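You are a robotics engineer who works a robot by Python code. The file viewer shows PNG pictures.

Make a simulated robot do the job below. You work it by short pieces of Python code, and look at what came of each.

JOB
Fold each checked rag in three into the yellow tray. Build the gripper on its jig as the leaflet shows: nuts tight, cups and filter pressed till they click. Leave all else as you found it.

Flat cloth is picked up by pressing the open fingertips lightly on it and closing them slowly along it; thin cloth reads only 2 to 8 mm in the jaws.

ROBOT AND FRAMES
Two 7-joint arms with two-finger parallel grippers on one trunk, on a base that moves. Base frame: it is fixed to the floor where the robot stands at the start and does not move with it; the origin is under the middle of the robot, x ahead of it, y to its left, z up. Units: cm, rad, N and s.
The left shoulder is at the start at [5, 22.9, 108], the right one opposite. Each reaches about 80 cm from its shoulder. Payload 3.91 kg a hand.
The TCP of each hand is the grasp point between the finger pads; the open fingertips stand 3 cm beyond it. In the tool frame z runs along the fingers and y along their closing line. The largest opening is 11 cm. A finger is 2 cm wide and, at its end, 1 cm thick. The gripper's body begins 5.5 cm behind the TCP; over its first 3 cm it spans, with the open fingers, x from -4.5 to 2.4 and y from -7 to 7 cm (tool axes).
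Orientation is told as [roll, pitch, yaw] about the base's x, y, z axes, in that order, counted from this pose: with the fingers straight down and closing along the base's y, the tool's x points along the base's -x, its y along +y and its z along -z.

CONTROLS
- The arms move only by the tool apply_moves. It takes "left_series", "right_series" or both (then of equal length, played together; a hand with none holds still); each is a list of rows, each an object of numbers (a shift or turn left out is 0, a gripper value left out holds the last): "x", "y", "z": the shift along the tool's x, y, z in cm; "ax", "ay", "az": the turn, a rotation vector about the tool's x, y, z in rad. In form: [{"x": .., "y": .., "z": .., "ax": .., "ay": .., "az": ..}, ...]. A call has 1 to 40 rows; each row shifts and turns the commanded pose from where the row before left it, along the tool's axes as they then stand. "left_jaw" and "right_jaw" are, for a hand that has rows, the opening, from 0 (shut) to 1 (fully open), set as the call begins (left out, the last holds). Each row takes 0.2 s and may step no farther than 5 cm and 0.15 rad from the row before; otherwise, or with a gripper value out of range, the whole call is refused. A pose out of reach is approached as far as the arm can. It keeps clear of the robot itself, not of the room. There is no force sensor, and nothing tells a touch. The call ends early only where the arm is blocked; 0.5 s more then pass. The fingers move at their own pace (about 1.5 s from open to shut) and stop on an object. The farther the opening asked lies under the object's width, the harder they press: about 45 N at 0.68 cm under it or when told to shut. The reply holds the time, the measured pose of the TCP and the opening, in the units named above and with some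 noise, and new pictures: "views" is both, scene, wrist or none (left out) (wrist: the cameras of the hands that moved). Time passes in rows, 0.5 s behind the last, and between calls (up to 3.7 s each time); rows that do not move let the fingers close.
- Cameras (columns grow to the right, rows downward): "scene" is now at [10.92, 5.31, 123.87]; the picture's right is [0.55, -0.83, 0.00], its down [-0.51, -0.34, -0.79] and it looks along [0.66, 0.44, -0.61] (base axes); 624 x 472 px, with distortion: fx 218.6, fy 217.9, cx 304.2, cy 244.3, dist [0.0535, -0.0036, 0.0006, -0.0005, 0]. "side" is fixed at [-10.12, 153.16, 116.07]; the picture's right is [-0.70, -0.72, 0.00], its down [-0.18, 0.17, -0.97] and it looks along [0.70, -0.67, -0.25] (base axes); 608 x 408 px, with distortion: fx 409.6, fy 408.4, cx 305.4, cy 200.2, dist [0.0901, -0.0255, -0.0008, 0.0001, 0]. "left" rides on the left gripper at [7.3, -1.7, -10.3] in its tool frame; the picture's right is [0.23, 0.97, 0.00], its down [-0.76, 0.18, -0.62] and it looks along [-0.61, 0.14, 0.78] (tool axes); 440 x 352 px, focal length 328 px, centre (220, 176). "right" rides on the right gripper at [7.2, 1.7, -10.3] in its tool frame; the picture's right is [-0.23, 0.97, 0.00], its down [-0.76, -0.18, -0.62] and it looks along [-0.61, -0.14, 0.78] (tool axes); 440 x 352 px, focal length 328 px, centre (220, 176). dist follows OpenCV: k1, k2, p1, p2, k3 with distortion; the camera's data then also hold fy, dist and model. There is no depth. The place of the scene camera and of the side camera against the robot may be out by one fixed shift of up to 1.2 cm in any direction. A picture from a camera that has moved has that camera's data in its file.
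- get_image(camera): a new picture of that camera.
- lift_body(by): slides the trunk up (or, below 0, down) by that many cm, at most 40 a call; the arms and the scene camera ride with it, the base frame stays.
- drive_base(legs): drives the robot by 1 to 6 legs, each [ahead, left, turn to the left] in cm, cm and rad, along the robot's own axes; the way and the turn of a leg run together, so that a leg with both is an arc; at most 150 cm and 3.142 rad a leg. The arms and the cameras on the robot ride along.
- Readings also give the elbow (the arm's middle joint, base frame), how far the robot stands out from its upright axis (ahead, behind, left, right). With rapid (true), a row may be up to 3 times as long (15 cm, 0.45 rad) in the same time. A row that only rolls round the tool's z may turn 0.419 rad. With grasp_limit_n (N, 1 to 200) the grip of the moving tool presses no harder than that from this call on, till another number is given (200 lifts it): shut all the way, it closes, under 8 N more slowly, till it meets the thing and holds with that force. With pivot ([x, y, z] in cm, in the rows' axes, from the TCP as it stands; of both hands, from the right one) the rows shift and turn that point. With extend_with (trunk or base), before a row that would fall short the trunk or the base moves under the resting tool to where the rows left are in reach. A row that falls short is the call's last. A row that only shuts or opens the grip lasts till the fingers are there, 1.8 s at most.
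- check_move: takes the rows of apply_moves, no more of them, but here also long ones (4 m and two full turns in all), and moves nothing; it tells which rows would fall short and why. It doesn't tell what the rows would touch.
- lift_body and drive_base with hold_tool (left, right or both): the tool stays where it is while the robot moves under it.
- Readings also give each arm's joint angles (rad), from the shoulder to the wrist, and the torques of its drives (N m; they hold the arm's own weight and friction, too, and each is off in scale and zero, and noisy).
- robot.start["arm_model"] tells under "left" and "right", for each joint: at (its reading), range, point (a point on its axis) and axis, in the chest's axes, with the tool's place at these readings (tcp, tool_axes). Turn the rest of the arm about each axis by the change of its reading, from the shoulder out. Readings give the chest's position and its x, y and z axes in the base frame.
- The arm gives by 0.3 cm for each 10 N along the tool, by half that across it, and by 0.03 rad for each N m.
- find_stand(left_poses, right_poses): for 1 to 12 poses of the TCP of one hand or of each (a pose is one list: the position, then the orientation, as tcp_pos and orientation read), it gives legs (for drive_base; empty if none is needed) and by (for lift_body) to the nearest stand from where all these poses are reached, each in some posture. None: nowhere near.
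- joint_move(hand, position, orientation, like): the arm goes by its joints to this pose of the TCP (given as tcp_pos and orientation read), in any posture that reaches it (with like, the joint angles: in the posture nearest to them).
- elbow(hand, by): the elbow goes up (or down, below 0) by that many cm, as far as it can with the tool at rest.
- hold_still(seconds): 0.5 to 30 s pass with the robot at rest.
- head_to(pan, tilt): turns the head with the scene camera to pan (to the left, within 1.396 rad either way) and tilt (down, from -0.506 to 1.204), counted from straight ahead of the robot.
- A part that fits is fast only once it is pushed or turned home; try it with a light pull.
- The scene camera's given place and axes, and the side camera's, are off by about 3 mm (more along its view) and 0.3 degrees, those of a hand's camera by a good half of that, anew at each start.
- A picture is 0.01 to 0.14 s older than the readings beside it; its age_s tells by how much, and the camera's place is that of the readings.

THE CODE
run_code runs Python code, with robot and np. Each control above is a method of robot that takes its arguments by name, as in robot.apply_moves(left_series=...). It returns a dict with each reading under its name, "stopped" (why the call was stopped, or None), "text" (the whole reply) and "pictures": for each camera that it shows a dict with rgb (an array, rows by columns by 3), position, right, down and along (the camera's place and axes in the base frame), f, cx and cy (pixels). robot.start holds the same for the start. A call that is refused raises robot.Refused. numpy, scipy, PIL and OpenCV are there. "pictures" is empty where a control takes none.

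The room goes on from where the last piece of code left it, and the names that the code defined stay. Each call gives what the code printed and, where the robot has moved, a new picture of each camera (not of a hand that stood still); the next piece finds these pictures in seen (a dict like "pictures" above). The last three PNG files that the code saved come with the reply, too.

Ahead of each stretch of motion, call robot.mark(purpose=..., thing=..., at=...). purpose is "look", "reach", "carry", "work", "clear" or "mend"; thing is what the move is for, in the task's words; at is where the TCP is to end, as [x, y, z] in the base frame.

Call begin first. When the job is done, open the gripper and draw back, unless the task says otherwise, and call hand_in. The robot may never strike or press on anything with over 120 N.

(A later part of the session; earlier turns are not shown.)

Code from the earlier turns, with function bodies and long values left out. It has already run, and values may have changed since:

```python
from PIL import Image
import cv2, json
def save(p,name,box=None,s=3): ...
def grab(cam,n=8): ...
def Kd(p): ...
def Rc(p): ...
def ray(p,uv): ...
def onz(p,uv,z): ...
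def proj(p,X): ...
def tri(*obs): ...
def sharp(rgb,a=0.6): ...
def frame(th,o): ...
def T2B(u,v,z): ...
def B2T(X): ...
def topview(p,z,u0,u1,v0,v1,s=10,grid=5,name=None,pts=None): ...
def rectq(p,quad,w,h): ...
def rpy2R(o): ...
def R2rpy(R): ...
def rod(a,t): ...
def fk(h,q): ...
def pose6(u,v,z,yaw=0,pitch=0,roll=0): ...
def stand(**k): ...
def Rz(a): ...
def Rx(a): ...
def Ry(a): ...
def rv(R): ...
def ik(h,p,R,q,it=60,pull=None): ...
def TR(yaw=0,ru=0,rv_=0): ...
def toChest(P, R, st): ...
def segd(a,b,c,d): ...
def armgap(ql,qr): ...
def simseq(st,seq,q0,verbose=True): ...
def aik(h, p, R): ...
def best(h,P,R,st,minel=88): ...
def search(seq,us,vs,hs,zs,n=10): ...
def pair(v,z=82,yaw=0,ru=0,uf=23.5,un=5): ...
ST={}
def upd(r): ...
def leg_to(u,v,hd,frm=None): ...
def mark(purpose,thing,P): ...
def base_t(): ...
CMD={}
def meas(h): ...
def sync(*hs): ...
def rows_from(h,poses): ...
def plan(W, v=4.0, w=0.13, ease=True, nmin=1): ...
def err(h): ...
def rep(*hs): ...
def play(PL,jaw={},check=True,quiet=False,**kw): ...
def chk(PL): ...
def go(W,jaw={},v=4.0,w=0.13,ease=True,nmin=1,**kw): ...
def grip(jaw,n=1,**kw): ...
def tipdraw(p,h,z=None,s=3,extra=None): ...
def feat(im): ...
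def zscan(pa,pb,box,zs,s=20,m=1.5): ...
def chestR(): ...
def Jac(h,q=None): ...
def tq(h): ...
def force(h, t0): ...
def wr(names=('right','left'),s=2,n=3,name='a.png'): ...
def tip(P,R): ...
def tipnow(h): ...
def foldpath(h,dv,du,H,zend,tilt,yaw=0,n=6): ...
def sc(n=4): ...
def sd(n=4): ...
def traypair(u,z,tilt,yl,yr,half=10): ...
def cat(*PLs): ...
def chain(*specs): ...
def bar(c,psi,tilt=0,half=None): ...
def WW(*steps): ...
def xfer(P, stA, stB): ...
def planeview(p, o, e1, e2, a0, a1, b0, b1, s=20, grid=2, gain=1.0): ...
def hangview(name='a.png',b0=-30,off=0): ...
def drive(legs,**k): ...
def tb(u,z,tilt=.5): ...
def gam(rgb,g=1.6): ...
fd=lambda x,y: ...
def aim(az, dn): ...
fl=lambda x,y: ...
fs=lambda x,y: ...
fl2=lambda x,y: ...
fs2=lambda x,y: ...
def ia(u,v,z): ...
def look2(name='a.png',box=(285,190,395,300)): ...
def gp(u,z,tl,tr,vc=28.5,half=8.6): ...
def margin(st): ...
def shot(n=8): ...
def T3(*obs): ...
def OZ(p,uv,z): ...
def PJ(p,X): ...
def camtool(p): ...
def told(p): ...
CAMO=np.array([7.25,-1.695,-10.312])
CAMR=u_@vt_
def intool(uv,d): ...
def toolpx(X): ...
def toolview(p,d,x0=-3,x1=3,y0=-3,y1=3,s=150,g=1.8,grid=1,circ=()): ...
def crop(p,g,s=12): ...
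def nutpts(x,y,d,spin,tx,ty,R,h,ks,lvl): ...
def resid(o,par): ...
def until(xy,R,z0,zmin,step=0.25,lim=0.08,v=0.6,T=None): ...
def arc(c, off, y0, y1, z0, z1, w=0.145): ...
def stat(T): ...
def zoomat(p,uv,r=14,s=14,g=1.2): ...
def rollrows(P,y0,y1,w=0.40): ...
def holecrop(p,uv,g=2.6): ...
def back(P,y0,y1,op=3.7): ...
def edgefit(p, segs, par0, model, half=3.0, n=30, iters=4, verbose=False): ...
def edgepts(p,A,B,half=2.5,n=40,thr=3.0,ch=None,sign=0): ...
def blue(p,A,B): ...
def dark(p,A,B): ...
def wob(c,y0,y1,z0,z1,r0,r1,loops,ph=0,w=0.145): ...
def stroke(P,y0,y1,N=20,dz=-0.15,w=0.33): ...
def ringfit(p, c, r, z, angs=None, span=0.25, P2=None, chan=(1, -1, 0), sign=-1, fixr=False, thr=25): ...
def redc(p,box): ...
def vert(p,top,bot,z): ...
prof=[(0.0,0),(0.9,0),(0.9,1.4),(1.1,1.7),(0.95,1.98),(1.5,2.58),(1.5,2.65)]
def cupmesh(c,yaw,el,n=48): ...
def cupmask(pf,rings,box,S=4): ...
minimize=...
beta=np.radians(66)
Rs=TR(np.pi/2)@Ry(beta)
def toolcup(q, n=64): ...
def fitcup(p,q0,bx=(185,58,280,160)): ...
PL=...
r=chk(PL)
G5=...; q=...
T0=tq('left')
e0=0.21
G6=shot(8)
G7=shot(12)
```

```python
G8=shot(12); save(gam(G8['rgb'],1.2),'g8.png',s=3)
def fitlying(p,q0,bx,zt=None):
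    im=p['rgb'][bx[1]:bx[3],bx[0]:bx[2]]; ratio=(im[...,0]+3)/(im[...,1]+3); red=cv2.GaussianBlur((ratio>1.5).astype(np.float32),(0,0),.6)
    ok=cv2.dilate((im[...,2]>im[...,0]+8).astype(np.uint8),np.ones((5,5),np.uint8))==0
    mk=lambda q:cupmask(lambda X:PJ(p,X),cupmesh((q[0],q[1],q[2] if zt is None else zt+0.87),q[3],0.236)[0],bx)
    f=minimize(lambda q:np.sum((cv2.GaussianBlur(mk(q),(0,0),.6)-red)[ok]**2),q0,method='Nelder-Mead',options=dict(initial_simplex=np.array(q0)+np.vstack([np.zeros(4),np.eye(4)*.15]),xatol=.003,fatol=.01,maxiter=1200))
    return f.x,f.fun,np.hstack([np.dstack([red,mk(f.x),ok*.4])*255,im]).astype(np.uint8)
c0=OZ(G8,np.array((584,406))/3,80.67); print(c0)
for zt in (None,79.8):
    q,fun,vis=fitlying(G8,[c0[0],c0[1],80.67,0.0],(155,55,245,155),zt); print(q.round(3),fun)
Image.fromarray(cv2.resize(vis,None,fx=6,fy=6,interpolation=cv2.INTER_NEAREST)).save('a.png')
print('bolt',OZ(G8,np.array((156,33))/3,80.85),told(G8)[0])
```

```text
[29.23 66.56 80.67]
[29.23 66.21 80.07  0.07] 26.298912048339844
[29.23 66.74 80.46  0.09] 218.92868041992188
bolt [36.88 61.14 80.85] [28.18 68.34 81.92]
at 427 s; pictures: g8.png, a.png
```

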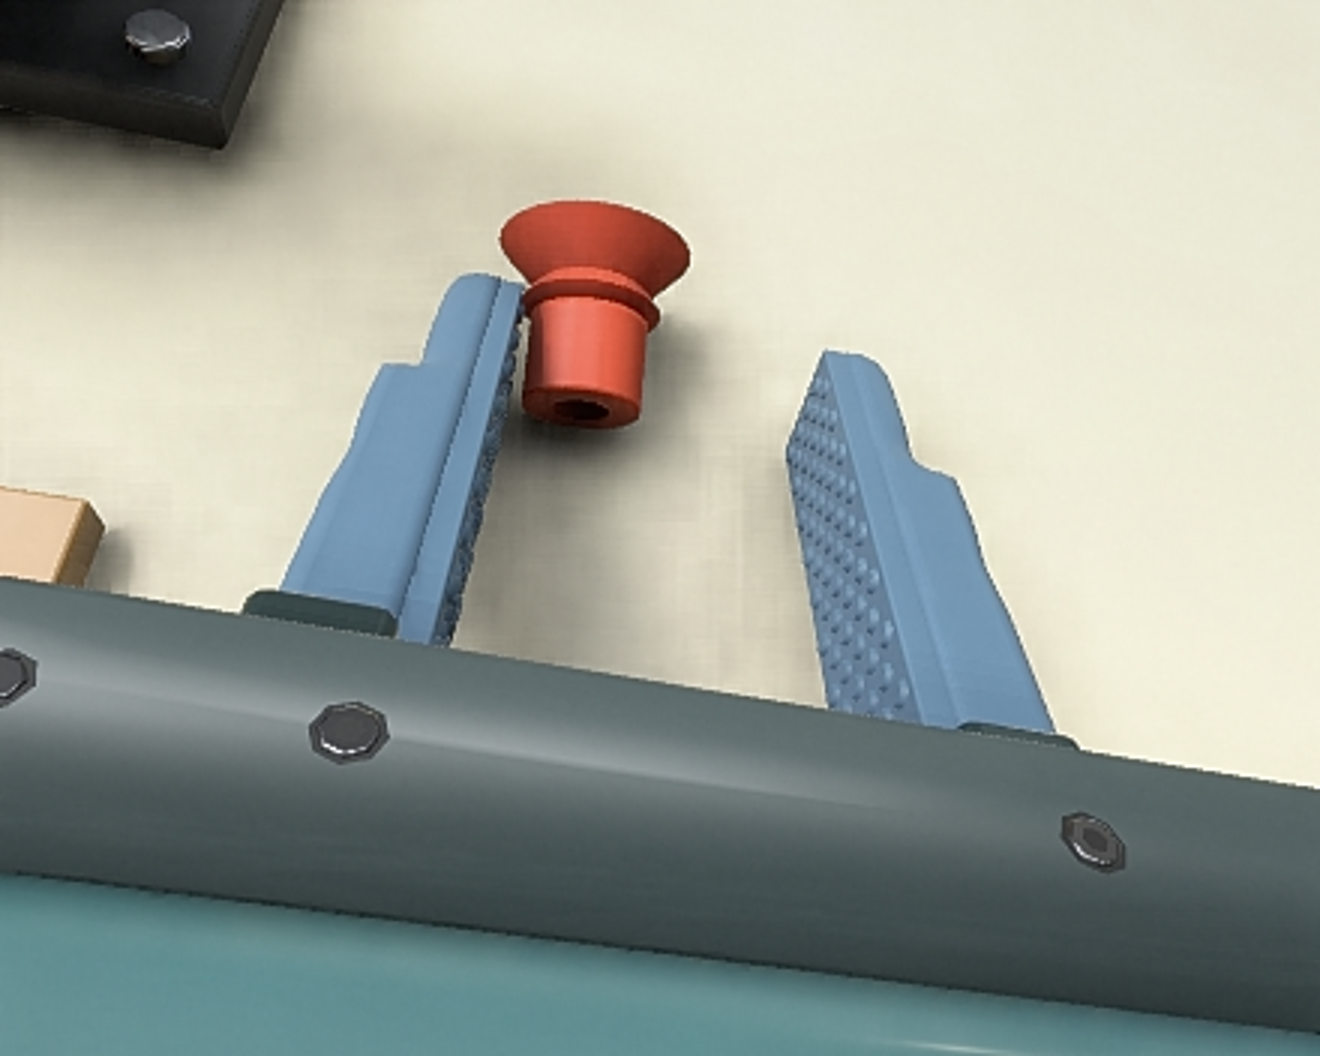

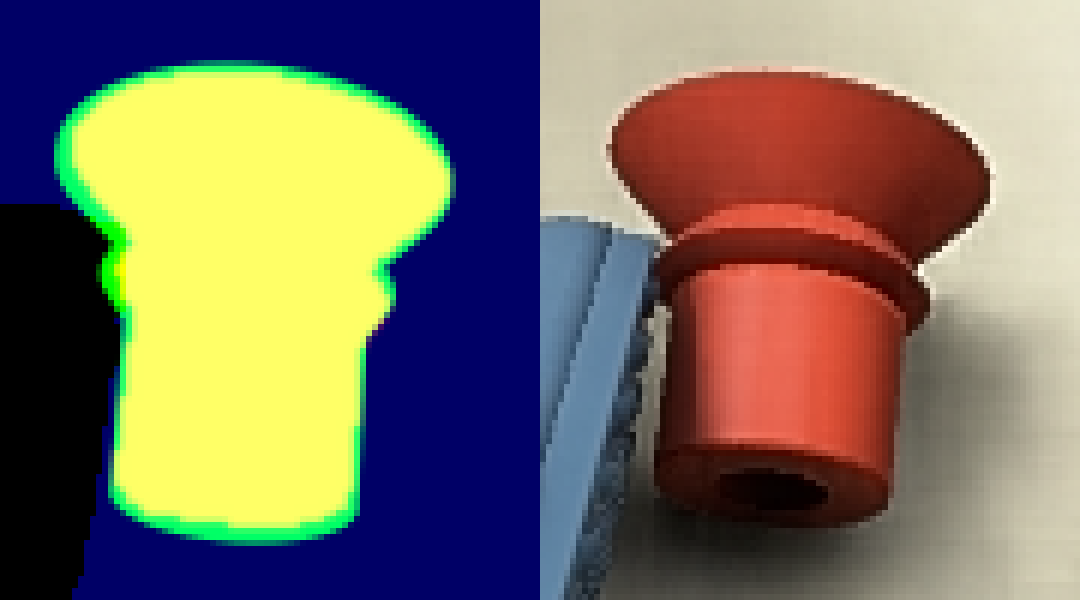

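```python
import inspect
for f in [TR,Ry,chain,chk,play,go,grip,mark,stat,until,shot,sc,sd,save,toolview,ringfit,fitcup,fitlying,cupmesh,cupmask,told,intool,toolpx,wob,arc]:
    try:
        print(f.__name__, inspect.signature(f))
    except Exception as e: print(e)
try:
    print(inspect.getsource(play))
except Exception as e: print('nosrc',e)
print(CMD['left'][0], meas('left')[0])
p=shot('a'); s1=sc('b'); s2=sd('c')
```

```text
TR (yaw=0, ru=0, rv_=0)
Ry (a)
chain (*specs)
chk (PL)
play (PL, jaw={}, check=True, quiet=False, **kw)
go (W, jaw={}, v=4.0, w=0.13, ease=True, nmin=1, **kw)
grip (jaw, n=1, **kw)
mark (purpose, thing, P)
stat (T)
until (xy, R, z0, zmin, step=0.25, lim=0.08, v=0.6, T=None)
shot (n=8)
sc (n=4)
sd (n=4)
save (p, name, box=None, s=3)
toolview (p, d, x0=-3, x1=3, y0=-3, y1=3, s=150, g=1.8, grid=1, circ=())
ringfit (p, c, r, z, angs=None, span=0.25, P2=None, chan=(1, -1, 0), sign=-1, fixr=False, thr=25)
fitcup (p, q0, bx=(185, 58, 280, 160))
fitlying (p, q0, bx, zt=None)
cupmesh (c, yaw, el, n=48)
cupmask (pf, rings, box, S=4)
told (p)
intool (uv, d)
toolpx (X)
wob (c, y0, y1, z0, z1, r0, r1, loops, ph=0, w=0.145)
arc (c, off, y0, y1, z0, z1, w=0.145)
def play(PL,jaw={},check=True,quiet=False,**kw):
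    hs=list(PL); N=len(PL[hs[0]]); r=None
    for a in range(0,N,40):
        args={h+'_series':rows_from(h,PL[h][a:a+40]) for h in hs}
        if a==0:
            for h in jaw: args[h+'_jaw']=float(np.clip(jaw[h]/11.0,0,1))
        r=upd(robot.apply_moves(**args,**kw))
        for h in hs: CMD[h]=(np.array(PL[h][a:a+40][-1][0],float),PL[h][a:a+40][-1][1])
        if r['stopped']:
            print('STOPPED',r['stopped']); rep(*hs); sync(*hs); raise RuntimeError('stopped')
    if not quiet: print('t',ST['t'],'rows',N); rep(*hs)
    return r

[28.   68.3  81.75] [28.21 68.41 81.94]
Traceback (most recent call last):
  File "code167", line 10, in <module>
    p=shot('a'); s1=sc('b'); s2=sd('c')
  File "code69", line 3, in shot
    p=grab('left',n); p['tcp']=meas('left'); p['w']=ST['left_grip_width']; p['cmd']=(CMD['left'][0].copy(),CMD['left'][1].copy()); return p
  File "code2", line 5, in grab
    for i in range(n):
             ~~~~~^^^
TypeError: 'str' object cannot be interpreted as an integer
at 427 s; pictures: none, as the robot has not moved
```

```python
p=shot(); s1=sc(); s2=sd()
save(p,'a.png',s=2); save(s1,'b.png',s=2); save(s2,'c.png',s=2)
```

```text
at 427 s; pictures: a.png, b.png, c.png
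```

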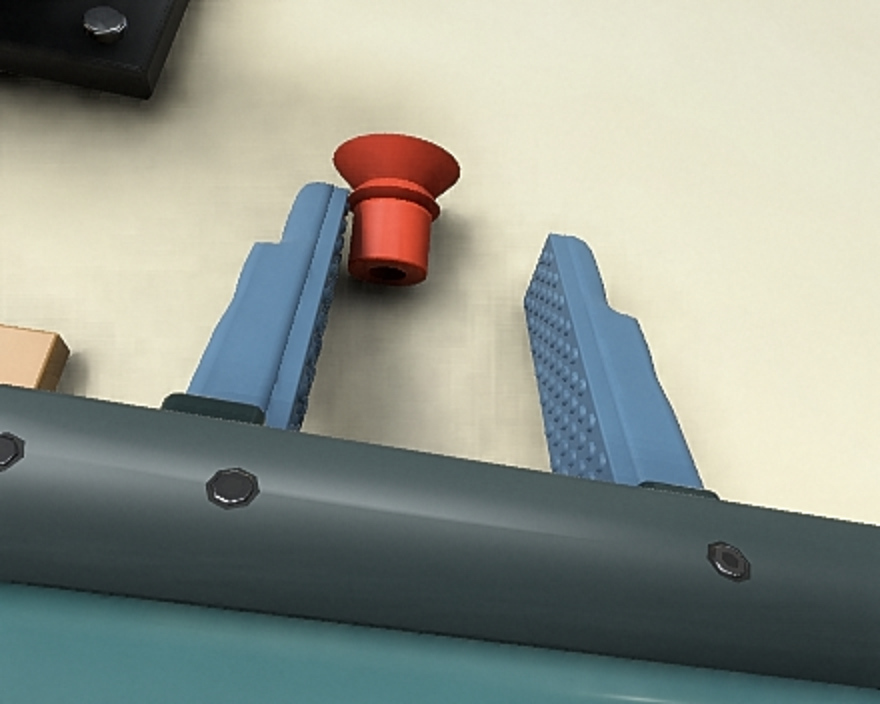

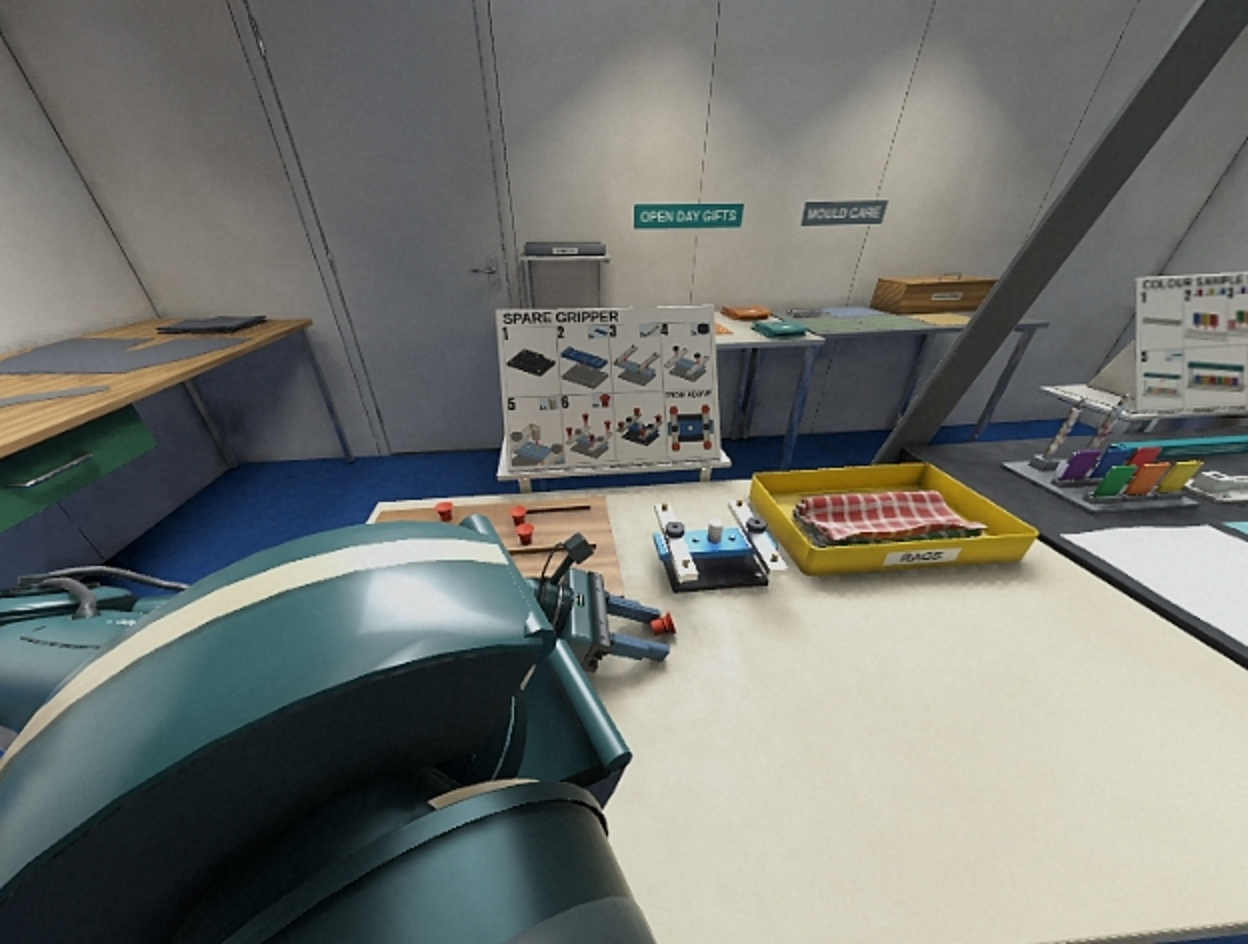

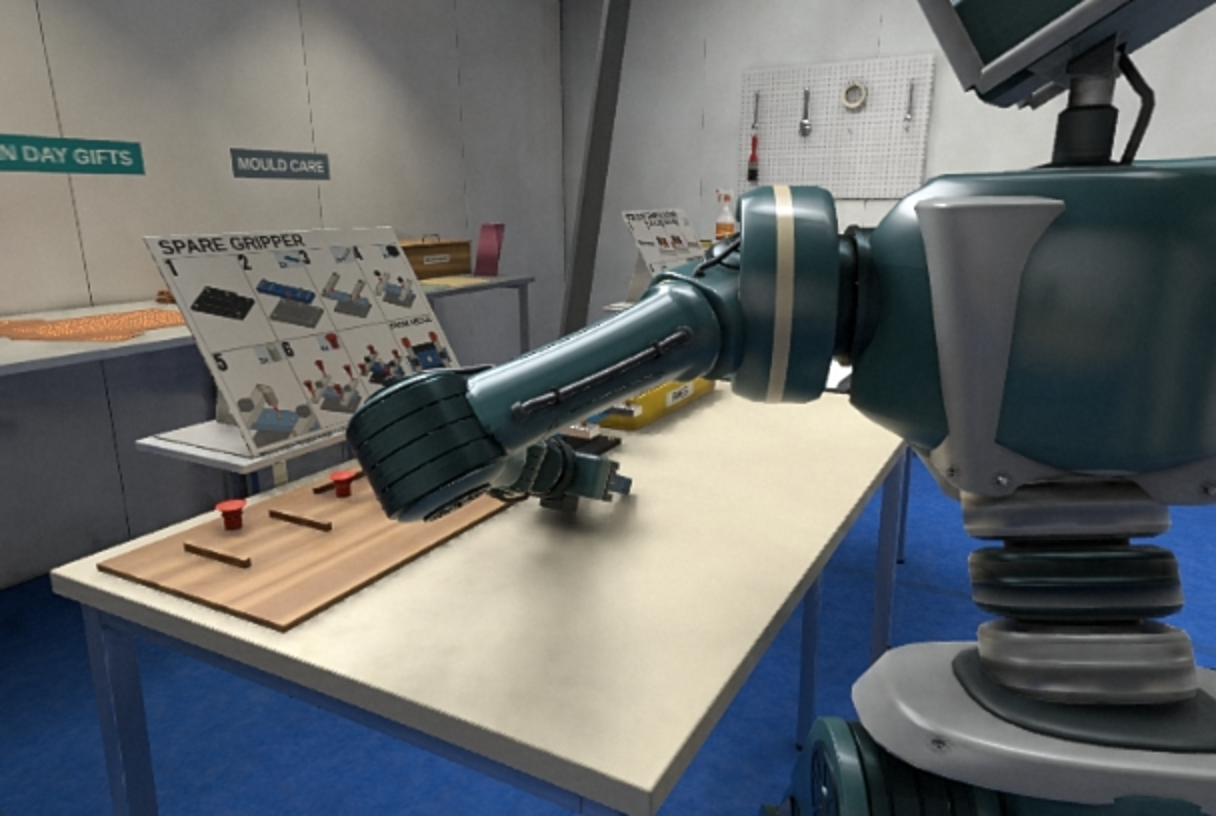

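```python
print(prof)
print(CAMO,CAMR)
print(ST['left_joint angles'])
print([ (j['range']) for j in robot.start['arm_model']['left']['joints']] if 'joints' in robot.start['arm_model']['left'] else robot.start['arm_model']['left'])
save(gam(sharp(s1['rgb']),1.3),'b.png',box=(240,145,420,335),s=6)
```

```text
[(0.0, 0), (0.9, 0), (0.9, 1.4), (1.1, 1.7), (0.95, 1.98), (1.5, 2.58), (1.5, 2.65)]
[  7.25  -1.7  -10.31] [[ 0.23 -0.76 -0.61]
 [ 0.97  0.18  0.14]
 [ 0.   -0.62  0.78]]
[1.876, 2.377, -2.384, 2.204, 2.251, -0.386, 1.751]
{'at': [1.113, 2.3089, -1.07652, 1.94534, 1.90573, -1.58982, -0.27925], 'range': [[-1.15192, 2.96706], [-0.40143, 2.56563], [-2.56563, 2.56563], [0.03491, 2.51327], [-2.86234, 2.86234], [-2.00713, 2.00713], [-3.00197, 3.00197]], 'point': [[5.0, 16.46, 0.0], [5.0, 22.9, 0.0], [-0.61, 29.78, 2.77], [-12.12, 47.02, 9.49], [-3.45, 51.52, 10.33], [16.12, 57.24, 10.73], [16.13, 57.24, 5.23]], 'axis': [[0.0, -1.0, 0.0], [0.442, 0.0, 0.897], [0.6036, -0.7398, -0.2974], [-0.0743, 0.3192, -0.9448], [-0.9596, -0.2806, -0.0193], [0.2806, -0.9598, 0.0016], [-0.0007, 0.0014, 1.0]], 'slides': [False, False, False, False, False, False, False], 'tcp': [16.14, 57.22, -8.27], 'tool_axes': [[-1.0, -0.0051, -0.0007], [-0.0051, 1.0, -0.0014], [0.0007, -0.0014, -1.0]]}
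at 427 s; pictures: b.png
```

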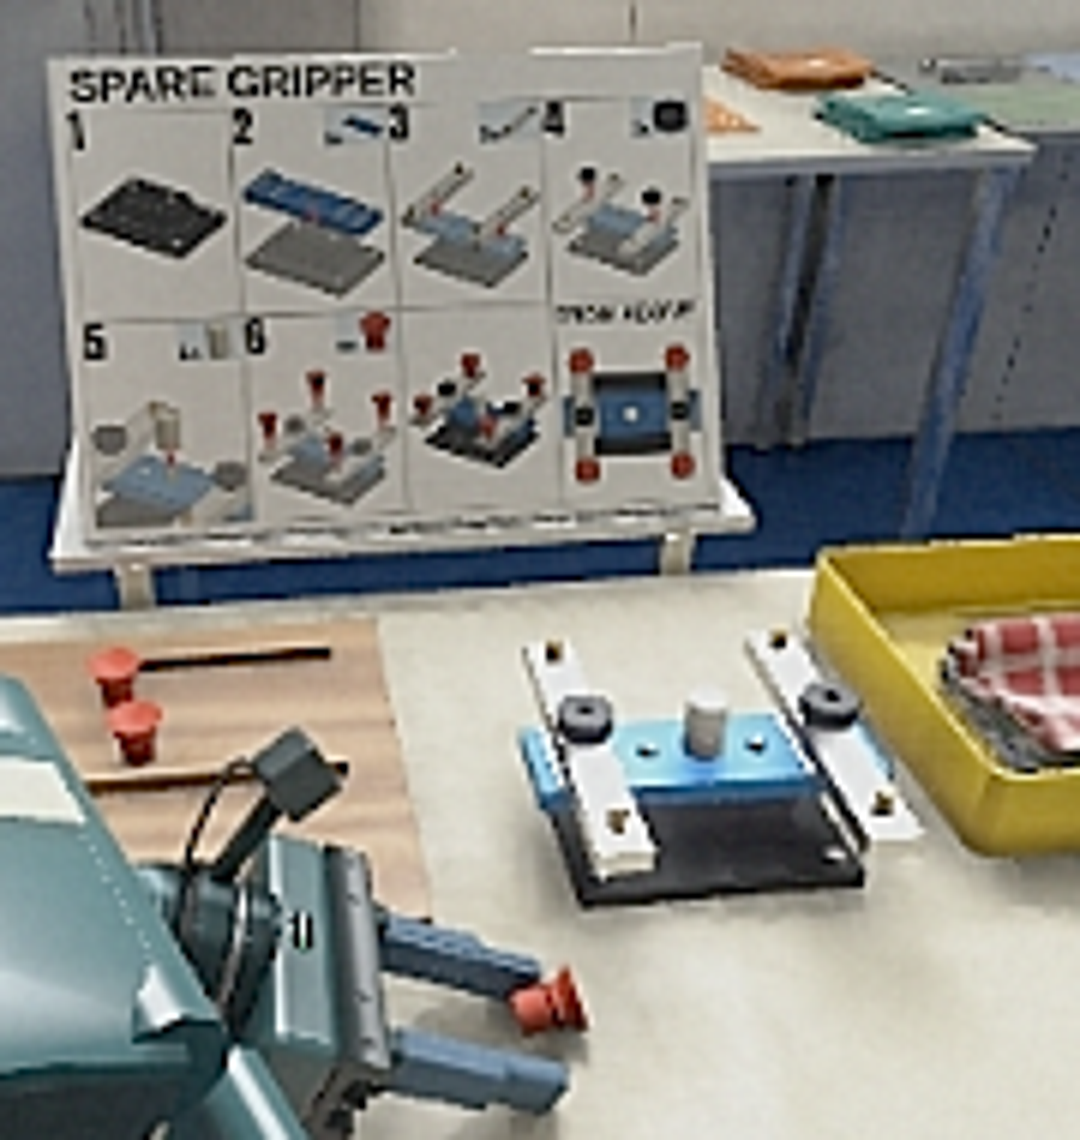

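```python
names=[k for k,v in globals().items() if isinstance(v,dict) and 'rgb' in v and 'w' in v]
print([(k,globals()[k]['w'],np.round(globals()[k]['tcp'][0],1).tolist()) for k in names[-22:]])
ims=[]
for k in ['G1','G2','G3','G4','G5','G6','G7','G8']:
    if k in globals():
        im=gam(sharp(globals()[k]['rgb']),1.4)[30:210,130:330].astype(np.uint8).copy(); im=cv2.resize(im,None,fx=2,fy=2,interpolation=cv2.INTER_CUBIC); cv2.putText(im,k,(5,25),0,.8,(255,0,255),2); ims.append(im)
while len(ims)%4: ims.append(ims[0]*0)
Image.fromarray(np.vstack([np.hstack(ims[i:i+4]) for i in range(0,len(ims),4)])).save('a.png')
```

```text
[('M16', 3.3, [40.9, 49.2, 89.4]), ('M17', 2.57, [40.9, 49.2, 89.4]), ('F1', 3.46, [49.1, 70.7, 88.6]), ('F2', 3.46, [49.0, 70.7, 84.5]), ('F3', 1.85, [49.0, 70.7, 84.5]), ('F4', 1.85, [40.8, 55.2, 92.6]), ('F5', 1.85, [40.9, 55.3, 89.6]), ('F6', 1.85, [40.9, 55.3, 89.0]), ('F7', 1.85, [40.9, 55.2, 89.0]), ('F8', 4.22, [40.9, 55.4, 88.7]), ('C1', 4.22, [41.4, 78.3, 88.6]), ('C2', 4.22, [41.0, 78.7, 85.2]), ('C3', 2.71, [41.0, 78.7, 85.2]), ('C4', 2.05, [47.3, 49.2, 94.4]), ('G1', 4.22, [46.5, 69.5, 90.6]), ('G2', 4.22, [42.3, 68.3, 89.4]), ('G3', 3.33, [43.1, 65.7, 83.4]), ('G4', 1.62, [42.5, 68.2, 87.3]), ('G5', 1.62, [28.3, 68.4, 83.5]), ('G6', 1.62, [28.2, 68.4, 81.9]), ('G7', 4.42, [28.2, 68.4, 81.9]), ('G8', 4.42, [28.2, 68.4, 81.9])]
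at 427 s; pictures: a.png
```

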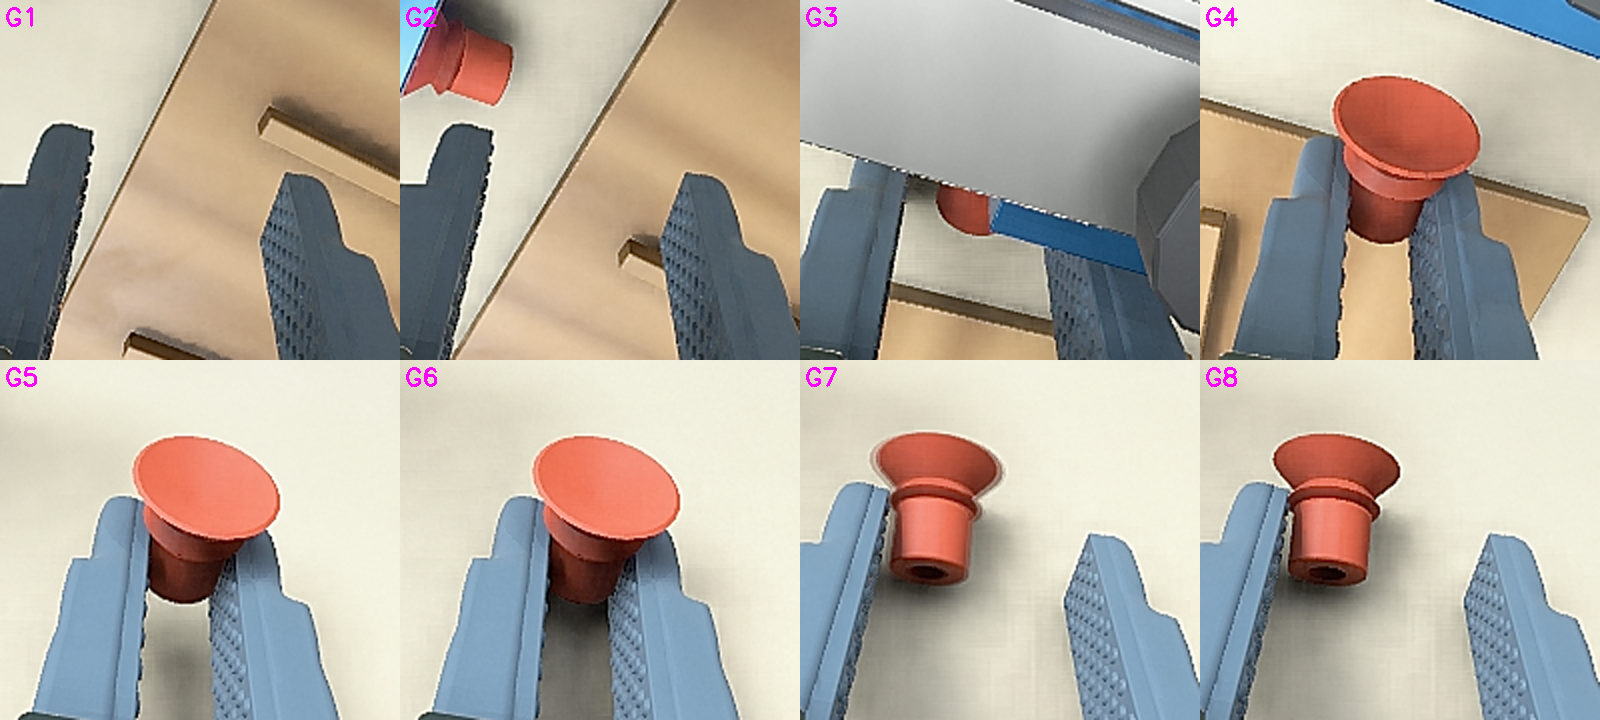

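```python
out=[]
for k in ['G4','G5','G6']:
    q,f,im=fitcup(globals()[k],[-0.5,0.1,3.0,0.3,0.0]); print(k,np.round(q,3),round(f,1)); out.append(im)
Image.fromarray(np.vstack(out)).resize((190*4,306*4),Image.BICUBIC).save('a.png')
# finger outline in tool frame
def fingerdraw(p,w,s=6,box=(160,50,320,190),tip=3.0):
    im=cv2.resize(gam(sharp(p['rgb']),1.4)[box[1]:box[3],box[0]:box[2]].astype(np.uint8),None,fx=s,fy=s,interpolation=cv2.INTER_CUBIC).copy()
    for sg in (-1,1):
        X=np.array([[1,sg*w/2,-1],[1,sg*w/2,tip],[-1,sg*w/2,tip],[-1,sg*w/2,-1]],float)+[-.13,.08,0]
        uv=((toolpx(X)-box[:2])*s).astype(np.int32); cv2.polylines(im,[uv],False,(0,255,0),1,cv2.LINE_AA)
    return im
Image.fromarray(np.hstack([fingerdraw(G5,1.62,s=5),fingerdraw(G8,4.42,s=5)])).save('b.png')
```

```text
G4 [-0.61  0.1   2.71  0.24  0.01] 6.2
G5 [-0.74  0.13  3.01  0.25  0.02] 32.2
G6 [-0.63  0.07  2.71  0.22  0.03] 14.7
at 427 s; pictures: a.png, b.png
```

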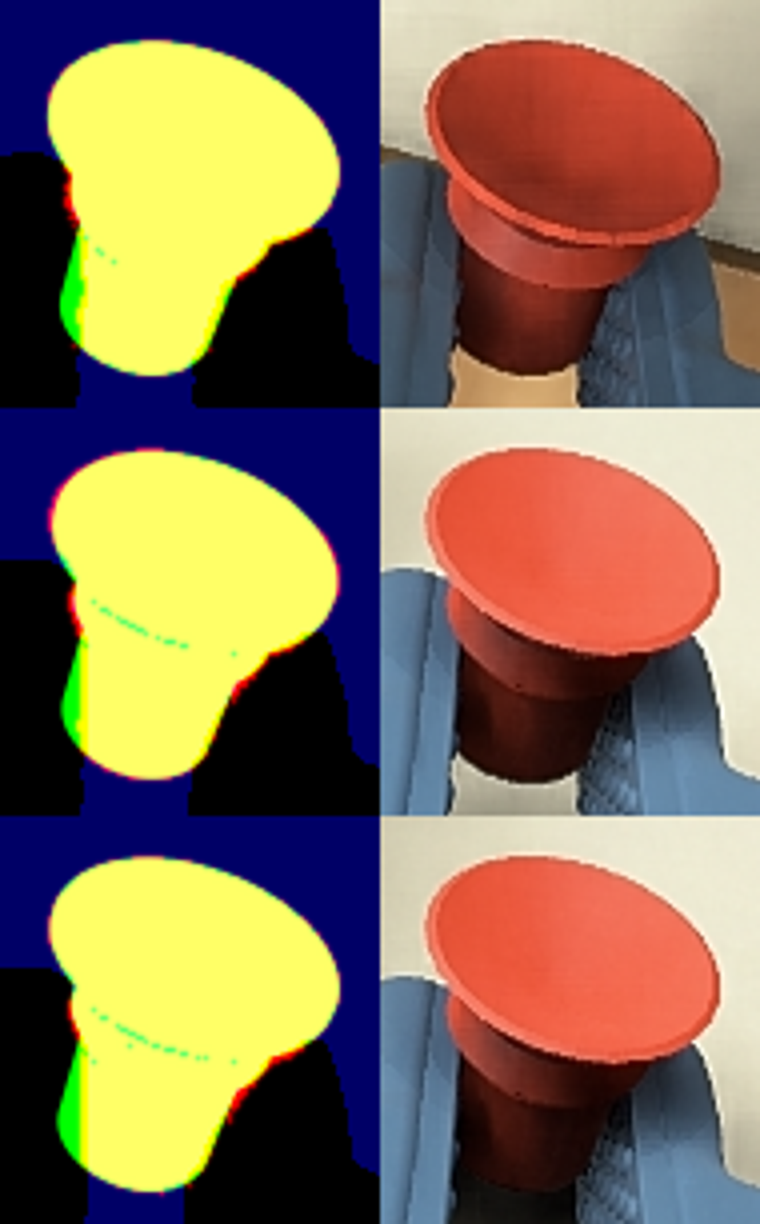

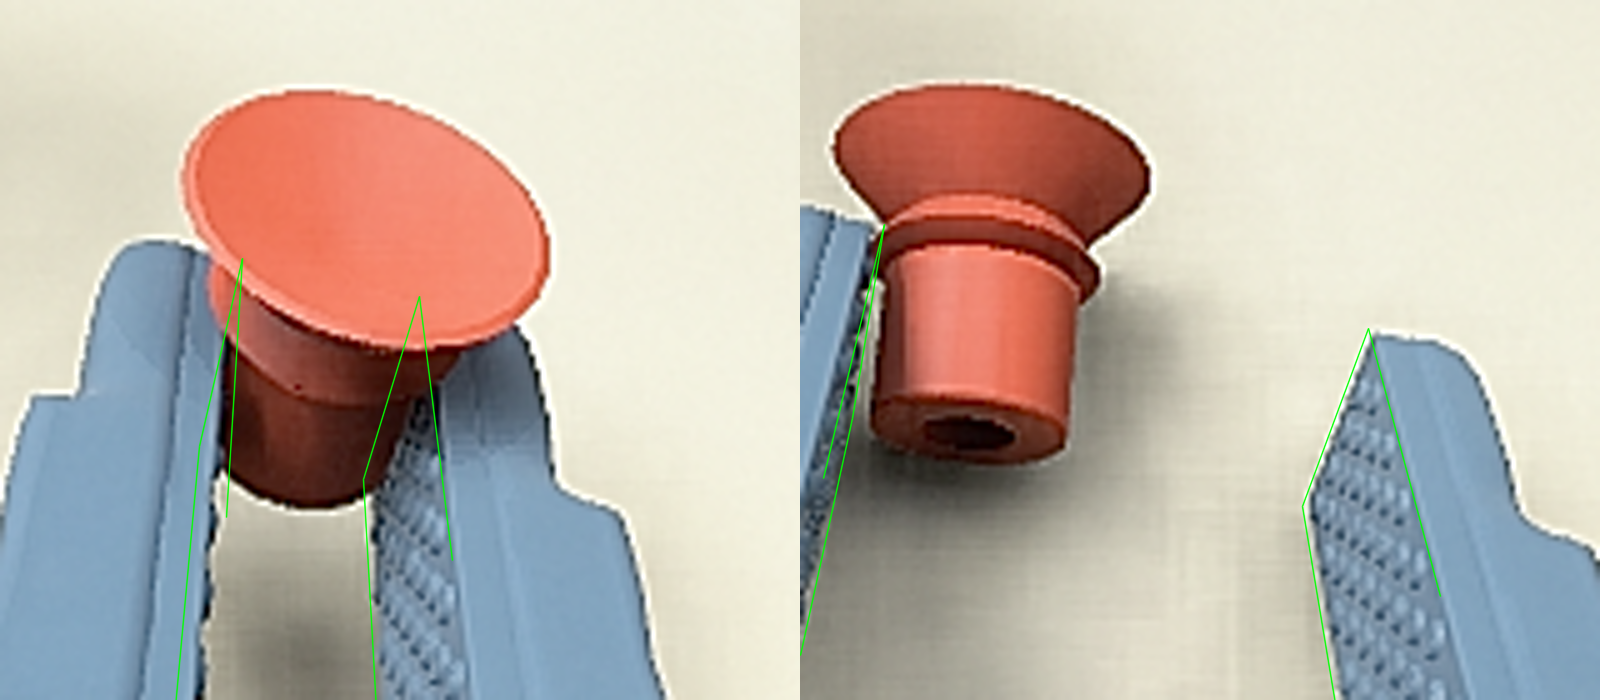

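```python
def sm(x): x=np.clip(x,0,1); return x*x*(3-2*x)
def tipPL(F0,F1,ps0,ps1,a0,a1,n,fu=None,bump=0):
    out=[]
    for i in range(1,n+1):
        s=i/n; e=sm(s)*.6+s*.4; R=TR(ps0+(ps1-ps0)*e)@Ry(a0+(a1-a0)*e)
        k=np.array([e,e,e]) if fu is None else fu(s,e)
        F=np.array(F0)+(np.array(F1)-F0)*k+np.array([0,0,bump*np.sin(np.pi*s)])
        out.append((F-3*R[:,2],R))
    return {'left':out}
P0,R0_=CMD['left']; F0=P0+3*R0_[:,2]; print(F0)
PLa=tipPL(F0,np.array([29.15,65.5,81.2]),np.pi/2,np.pi/2+.07,np.radians(66),0,14,fu=lambda s,e:np.array([sm(s/.25),e,sm(s/.4)]),bump=.5)
r=chk(PLa)
print(r.keys())
PLb=tipPL(np.array([29.15,65.5,81.2]),np.array([34.2,60.7,89.5]),np.pi/2+.07,np.pi/2,0,np.radians(76.5),16)
r=chk({'left':PLa['left']+PLb['left']})
```

```text
[28.   65.56 80.53]
14 rows: every row is in reach
dict_keys(['stopped', 'text', 'every row is in reach', 'pictures'])
30 rows: every row is in reach
at 427 s; pictures: scene, side
```

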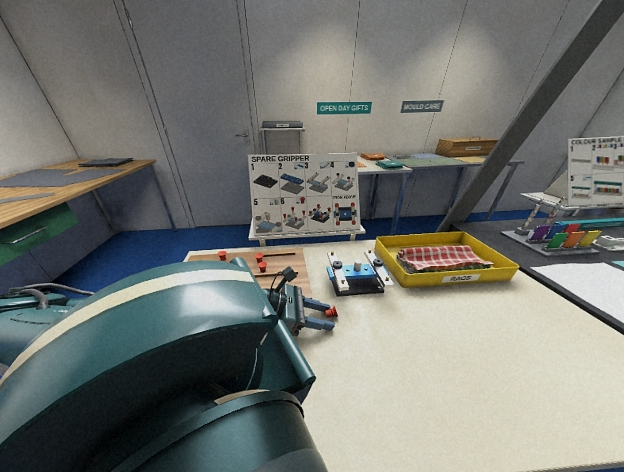

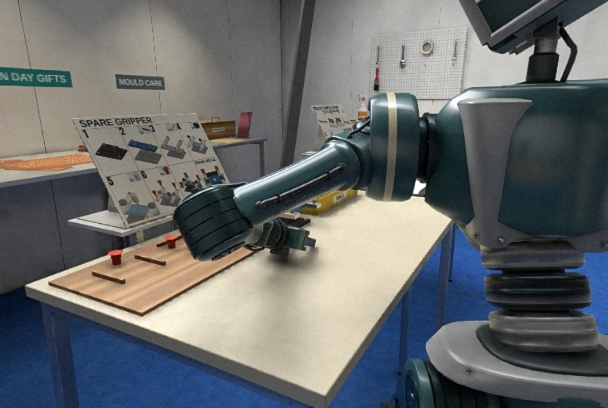

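```python
mark('mend','fallen cup',(29.15,65.5,83.2))
play(PLa,{'left':4.4})
print(ST['left_joint angles'])
H1=shot(); save(gam(sharp(H1['rgb']),1.3),'a.png',s=2)
```

```text
t 430.0 rows 14
left P [29.37 65.54 84.42] err [0.22 0.04 0.22] [  3.  -2. -11.] w 4.42 q [-0.47  2.56 -0.35  2.16  2.32 -0.44  2.96] tq [ 8.55  6.76  1.73 -2.29  0.09 -0.08  0.03]
[-0.466, 2.559, -0.347, 2.161, 2.321, -0.442, 2.965]
at 430 s; pictures: scene, left, side, a.png
```

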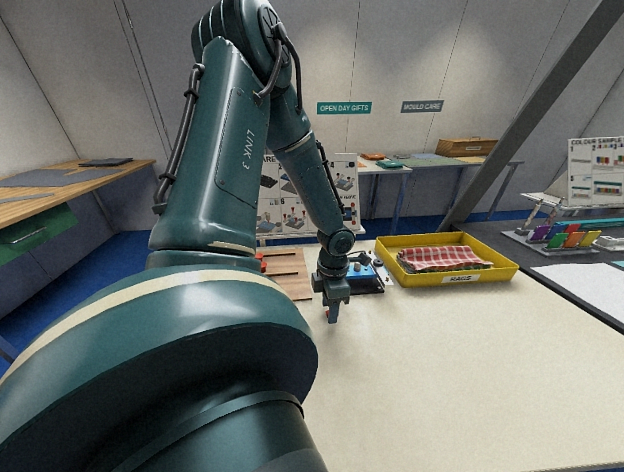

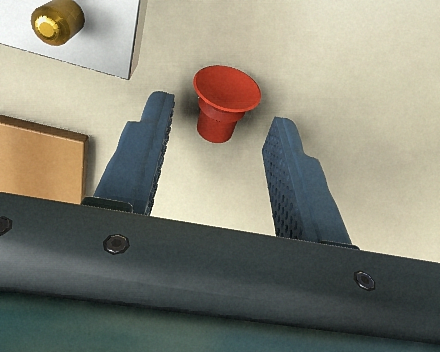

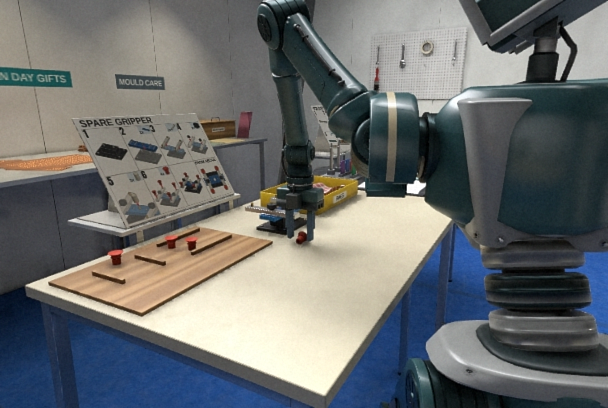

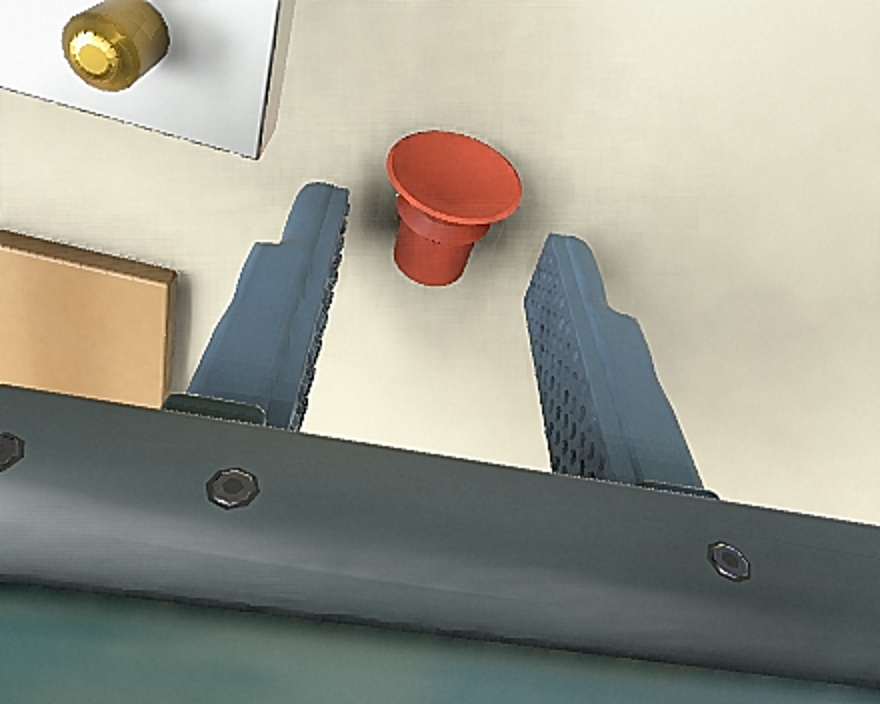

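```python
q,f,im1=fitcup(H1,[-0.6,0.1,3.9,0.23,0.0]); print('free in tool',np.round(q,3),round(f,1))
bx=(180,55,280,155)
q2,f2,im2=fitlying(H1,[29.3,66.2,80.6,0.07],bx); print('free',np.round(q2,3),round(f2,1))
q3,f3,im3=fitlying(H1,[29.3,66.2,80.6,0.07],bx,zt=79.8); print('z fixed',np.round(q3,3),round(f3,1))
print(told(H1)[0],H1['tcp'][0])
# two-view: foot centre
print(T3((G8,(194,136.5)),(H1,(215.5,129))))
Image.fromarray(np.vstack([im2,im3])).resize((200*4,200*4),Image.BICUBIC).save('a.png')
save(gam(sharp(H1['rgb']),1.3),'b.png',box=(0,0,160,100),s=7)
```

```text
free in tool [-1.02 -0.04  4.02  0.25  0.01] 14.2
free [29.33 66.44 80.57  0.04] 30.4
z fixed [29.34 66.4  80.55  0.05] 34.7
[29.31 65.49 84.41] [29.37 65.54 84.42]
(array([29.25, 66.47, 80.42]), [array([-0.3, -0. ]), array([0.3, 0.1])])
at 430 s; pictures: a.png, b.png
```

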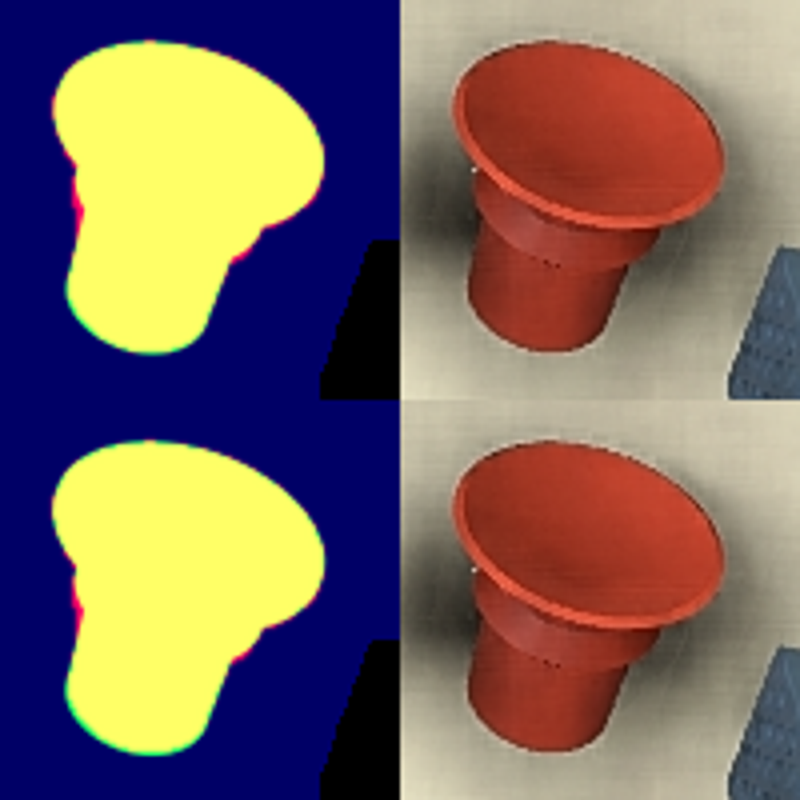

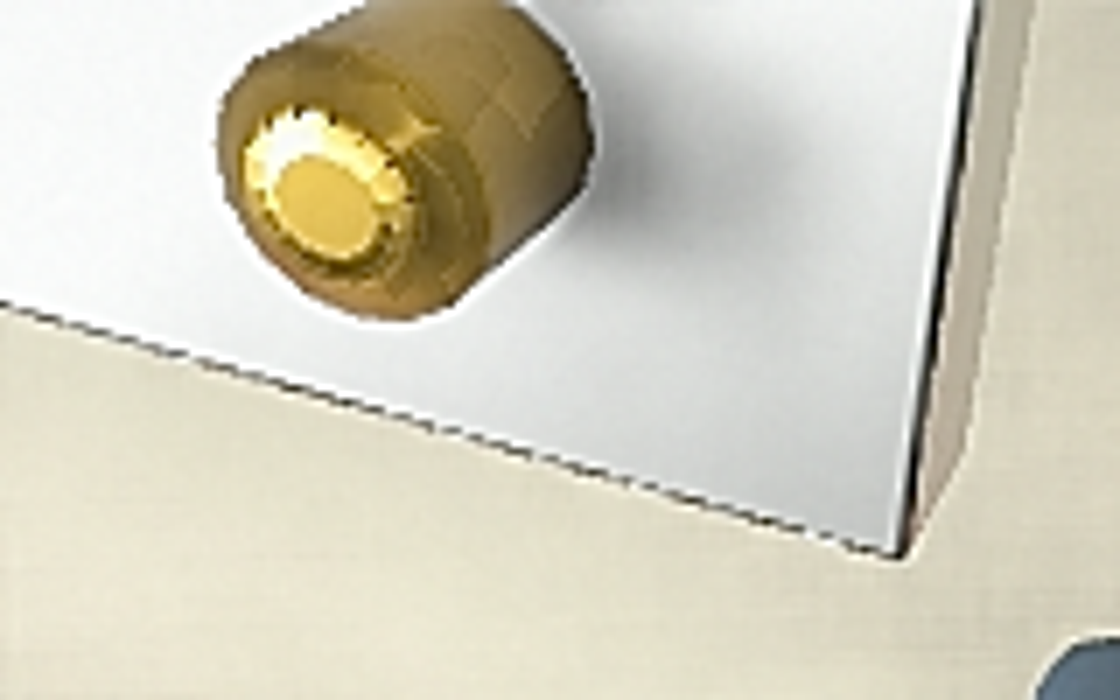

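```python
Rg=CMD['left'][1]
mark('mend','fallen cup',(29.25,65.4,83.15))
go({'left':[((29.25,65.4,83.15),Rg)]},{'left':3.4},v=0.6,grasp_limit_n=6)
grip({'left':0},n=1,grasp_limit_n=6)
H2=shot(); q,f,im1=fitcup(H2,[-1.0,0.1,2.8,0.23,0.0]); print(np.round(q,3),round(f,1),H2['w'])
Image.fromarray(fingerdraw(H2,H2['w'],s=6)).save('a.png')
```

```text
t 431.2 rows 4
left P [29.45 65.46 83.36] err [0.2  0.06 0.21] [  5.  -2. -11.] w 3.53 q [-0.51  2.56 -0.34  2.15  2.31 -0.41  2.98] tq [ 9.05  7.37  1.78 -1.72  0.03  0.02  0.05]
t 432.7 rows 1
left P [29.44 65.47 83.36] err [0.19 0.07 0.21] [  5.  -2. -11.] w 2.11 q [-0.51  2.56 -0.34  2.15  2.31 -0.41  2.98] tq [ 9.13  6.42  1.67 -2.07  0.05 -0.02  0.  ]
[-1.1   0.11  2.95  0.28 -0.  ] 15.1 2.11
at 433 s; pictures: scene, left, side, a.png
```

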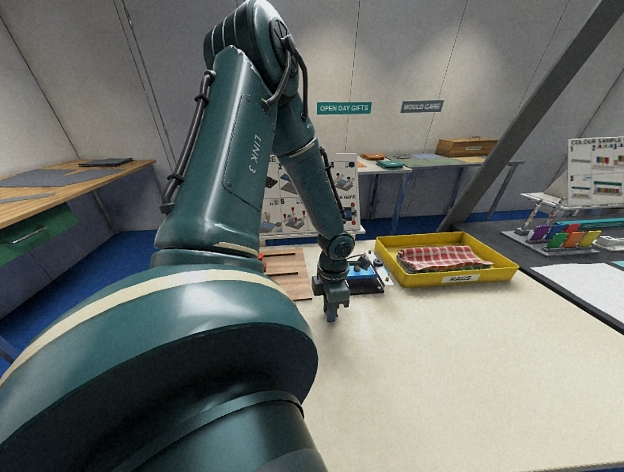

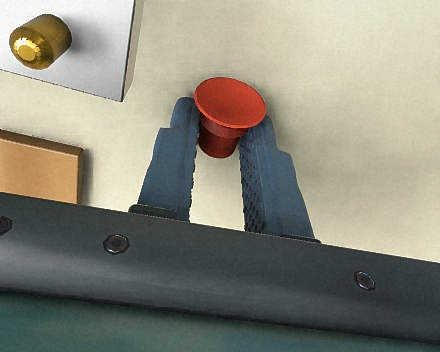

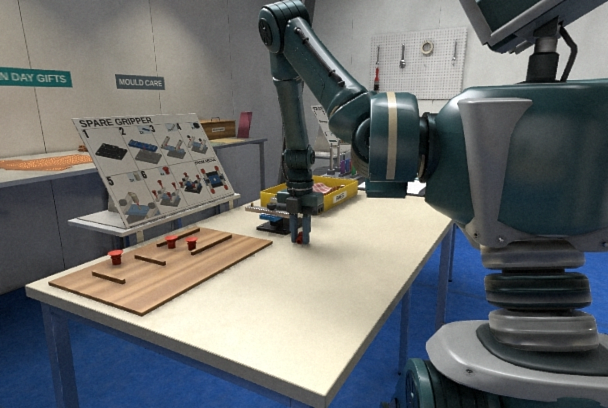

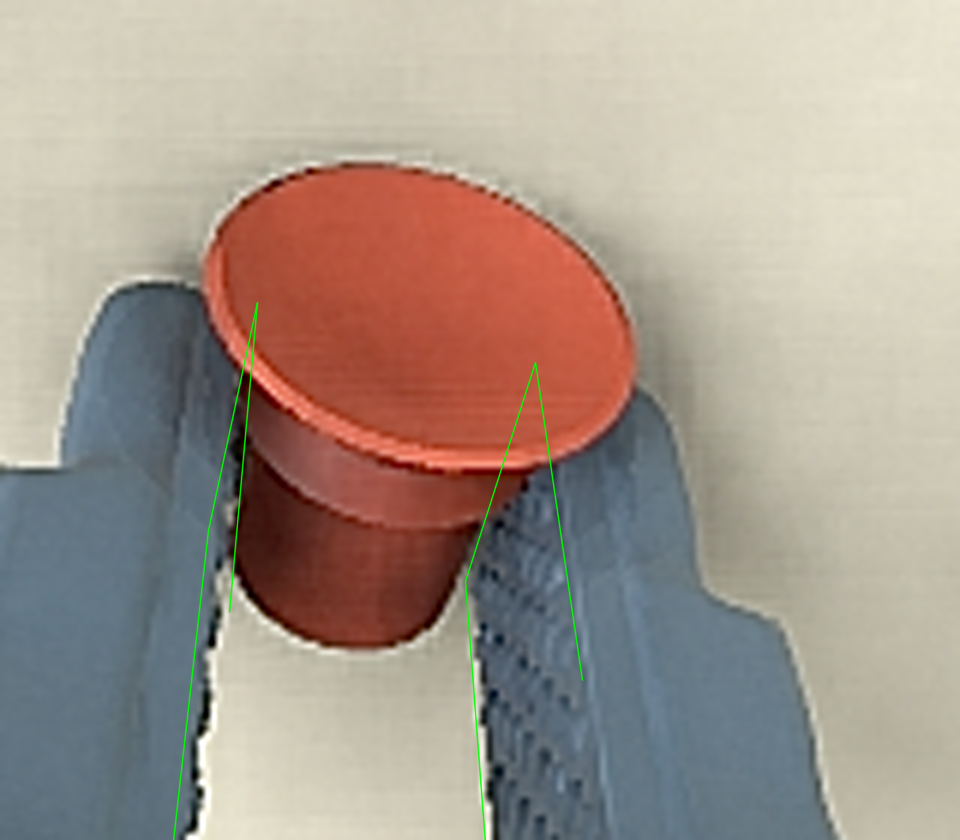

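```python
def ptPL(off,F0,F1,ps0,ps1,a0,a1,n,fu=None):
    out=[]
    for i in range(1,n+1):
        s=i/n; e=sm(s)*.6+s*.4; R=TR(ps0+(ps1-ps0)*e)@Ry(a0+(a1-a0)*e)
        k=np.array([e,e,e]) if fu is None else fu(s,e)
        out.append((np.array(F0)+(np.array(F1)-F0)*k-R@off,R))
    return {'left':out}
foff=np.array([-0.97,0.03,2.9]); be=np.radians(75.5)
F0=CMD['left'][0]+CMD['left'][1]@foff; print(F0)
PL=ptPL(foff,F0,np.array([30.4,62.0,89.0]),np.pi/2+.07,np.pi/2,0,be,16,fu=lambda s,e:np.array([sm((s-.6)/.4),sm((s-.3)/.7),sm(s/.75)]))
r=chk(PL)
if 'every row' in r['text']:
    mark('mend','fallen cup',PL['left'][-1][0])
    play(PL)
    print([k for k in ST if 'elbow' in k],B2T(ST['left_elbow']) if 'left_elbow' in ST else '')
    H3=shot(); q,f,im1=fitcup(H3,[-1.1,0.1,2.9,0.26,0.0]); print(np.round(q,3),round(f,1),H3['w'])
    save(gam(sharp(H3['rgb']),1.3),'a.png',s=2.5)
```

```text
[29.15 66.37 80.25]
16 rows: every row is in reach
t 436.4 rows 16
left P [30.65 64.63 90.89] err [0.22 0.07 0.22] [ -0.  -7. -12.] w 2.11 q [ 1.86  2.28 -2.17  2.24  2.5  -0.37  1.74] tq [-0.37 -3.57  5.35  2.34  0.4   0.04  0.07]
['left_elbow', 'right_elbow'] [ 18.81 109.91 101.62]
[-1.2   0.1   3.1   0.28  0.02] 31.2 2.11
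at 436 s; pictures: scene, left, side, a.png
```

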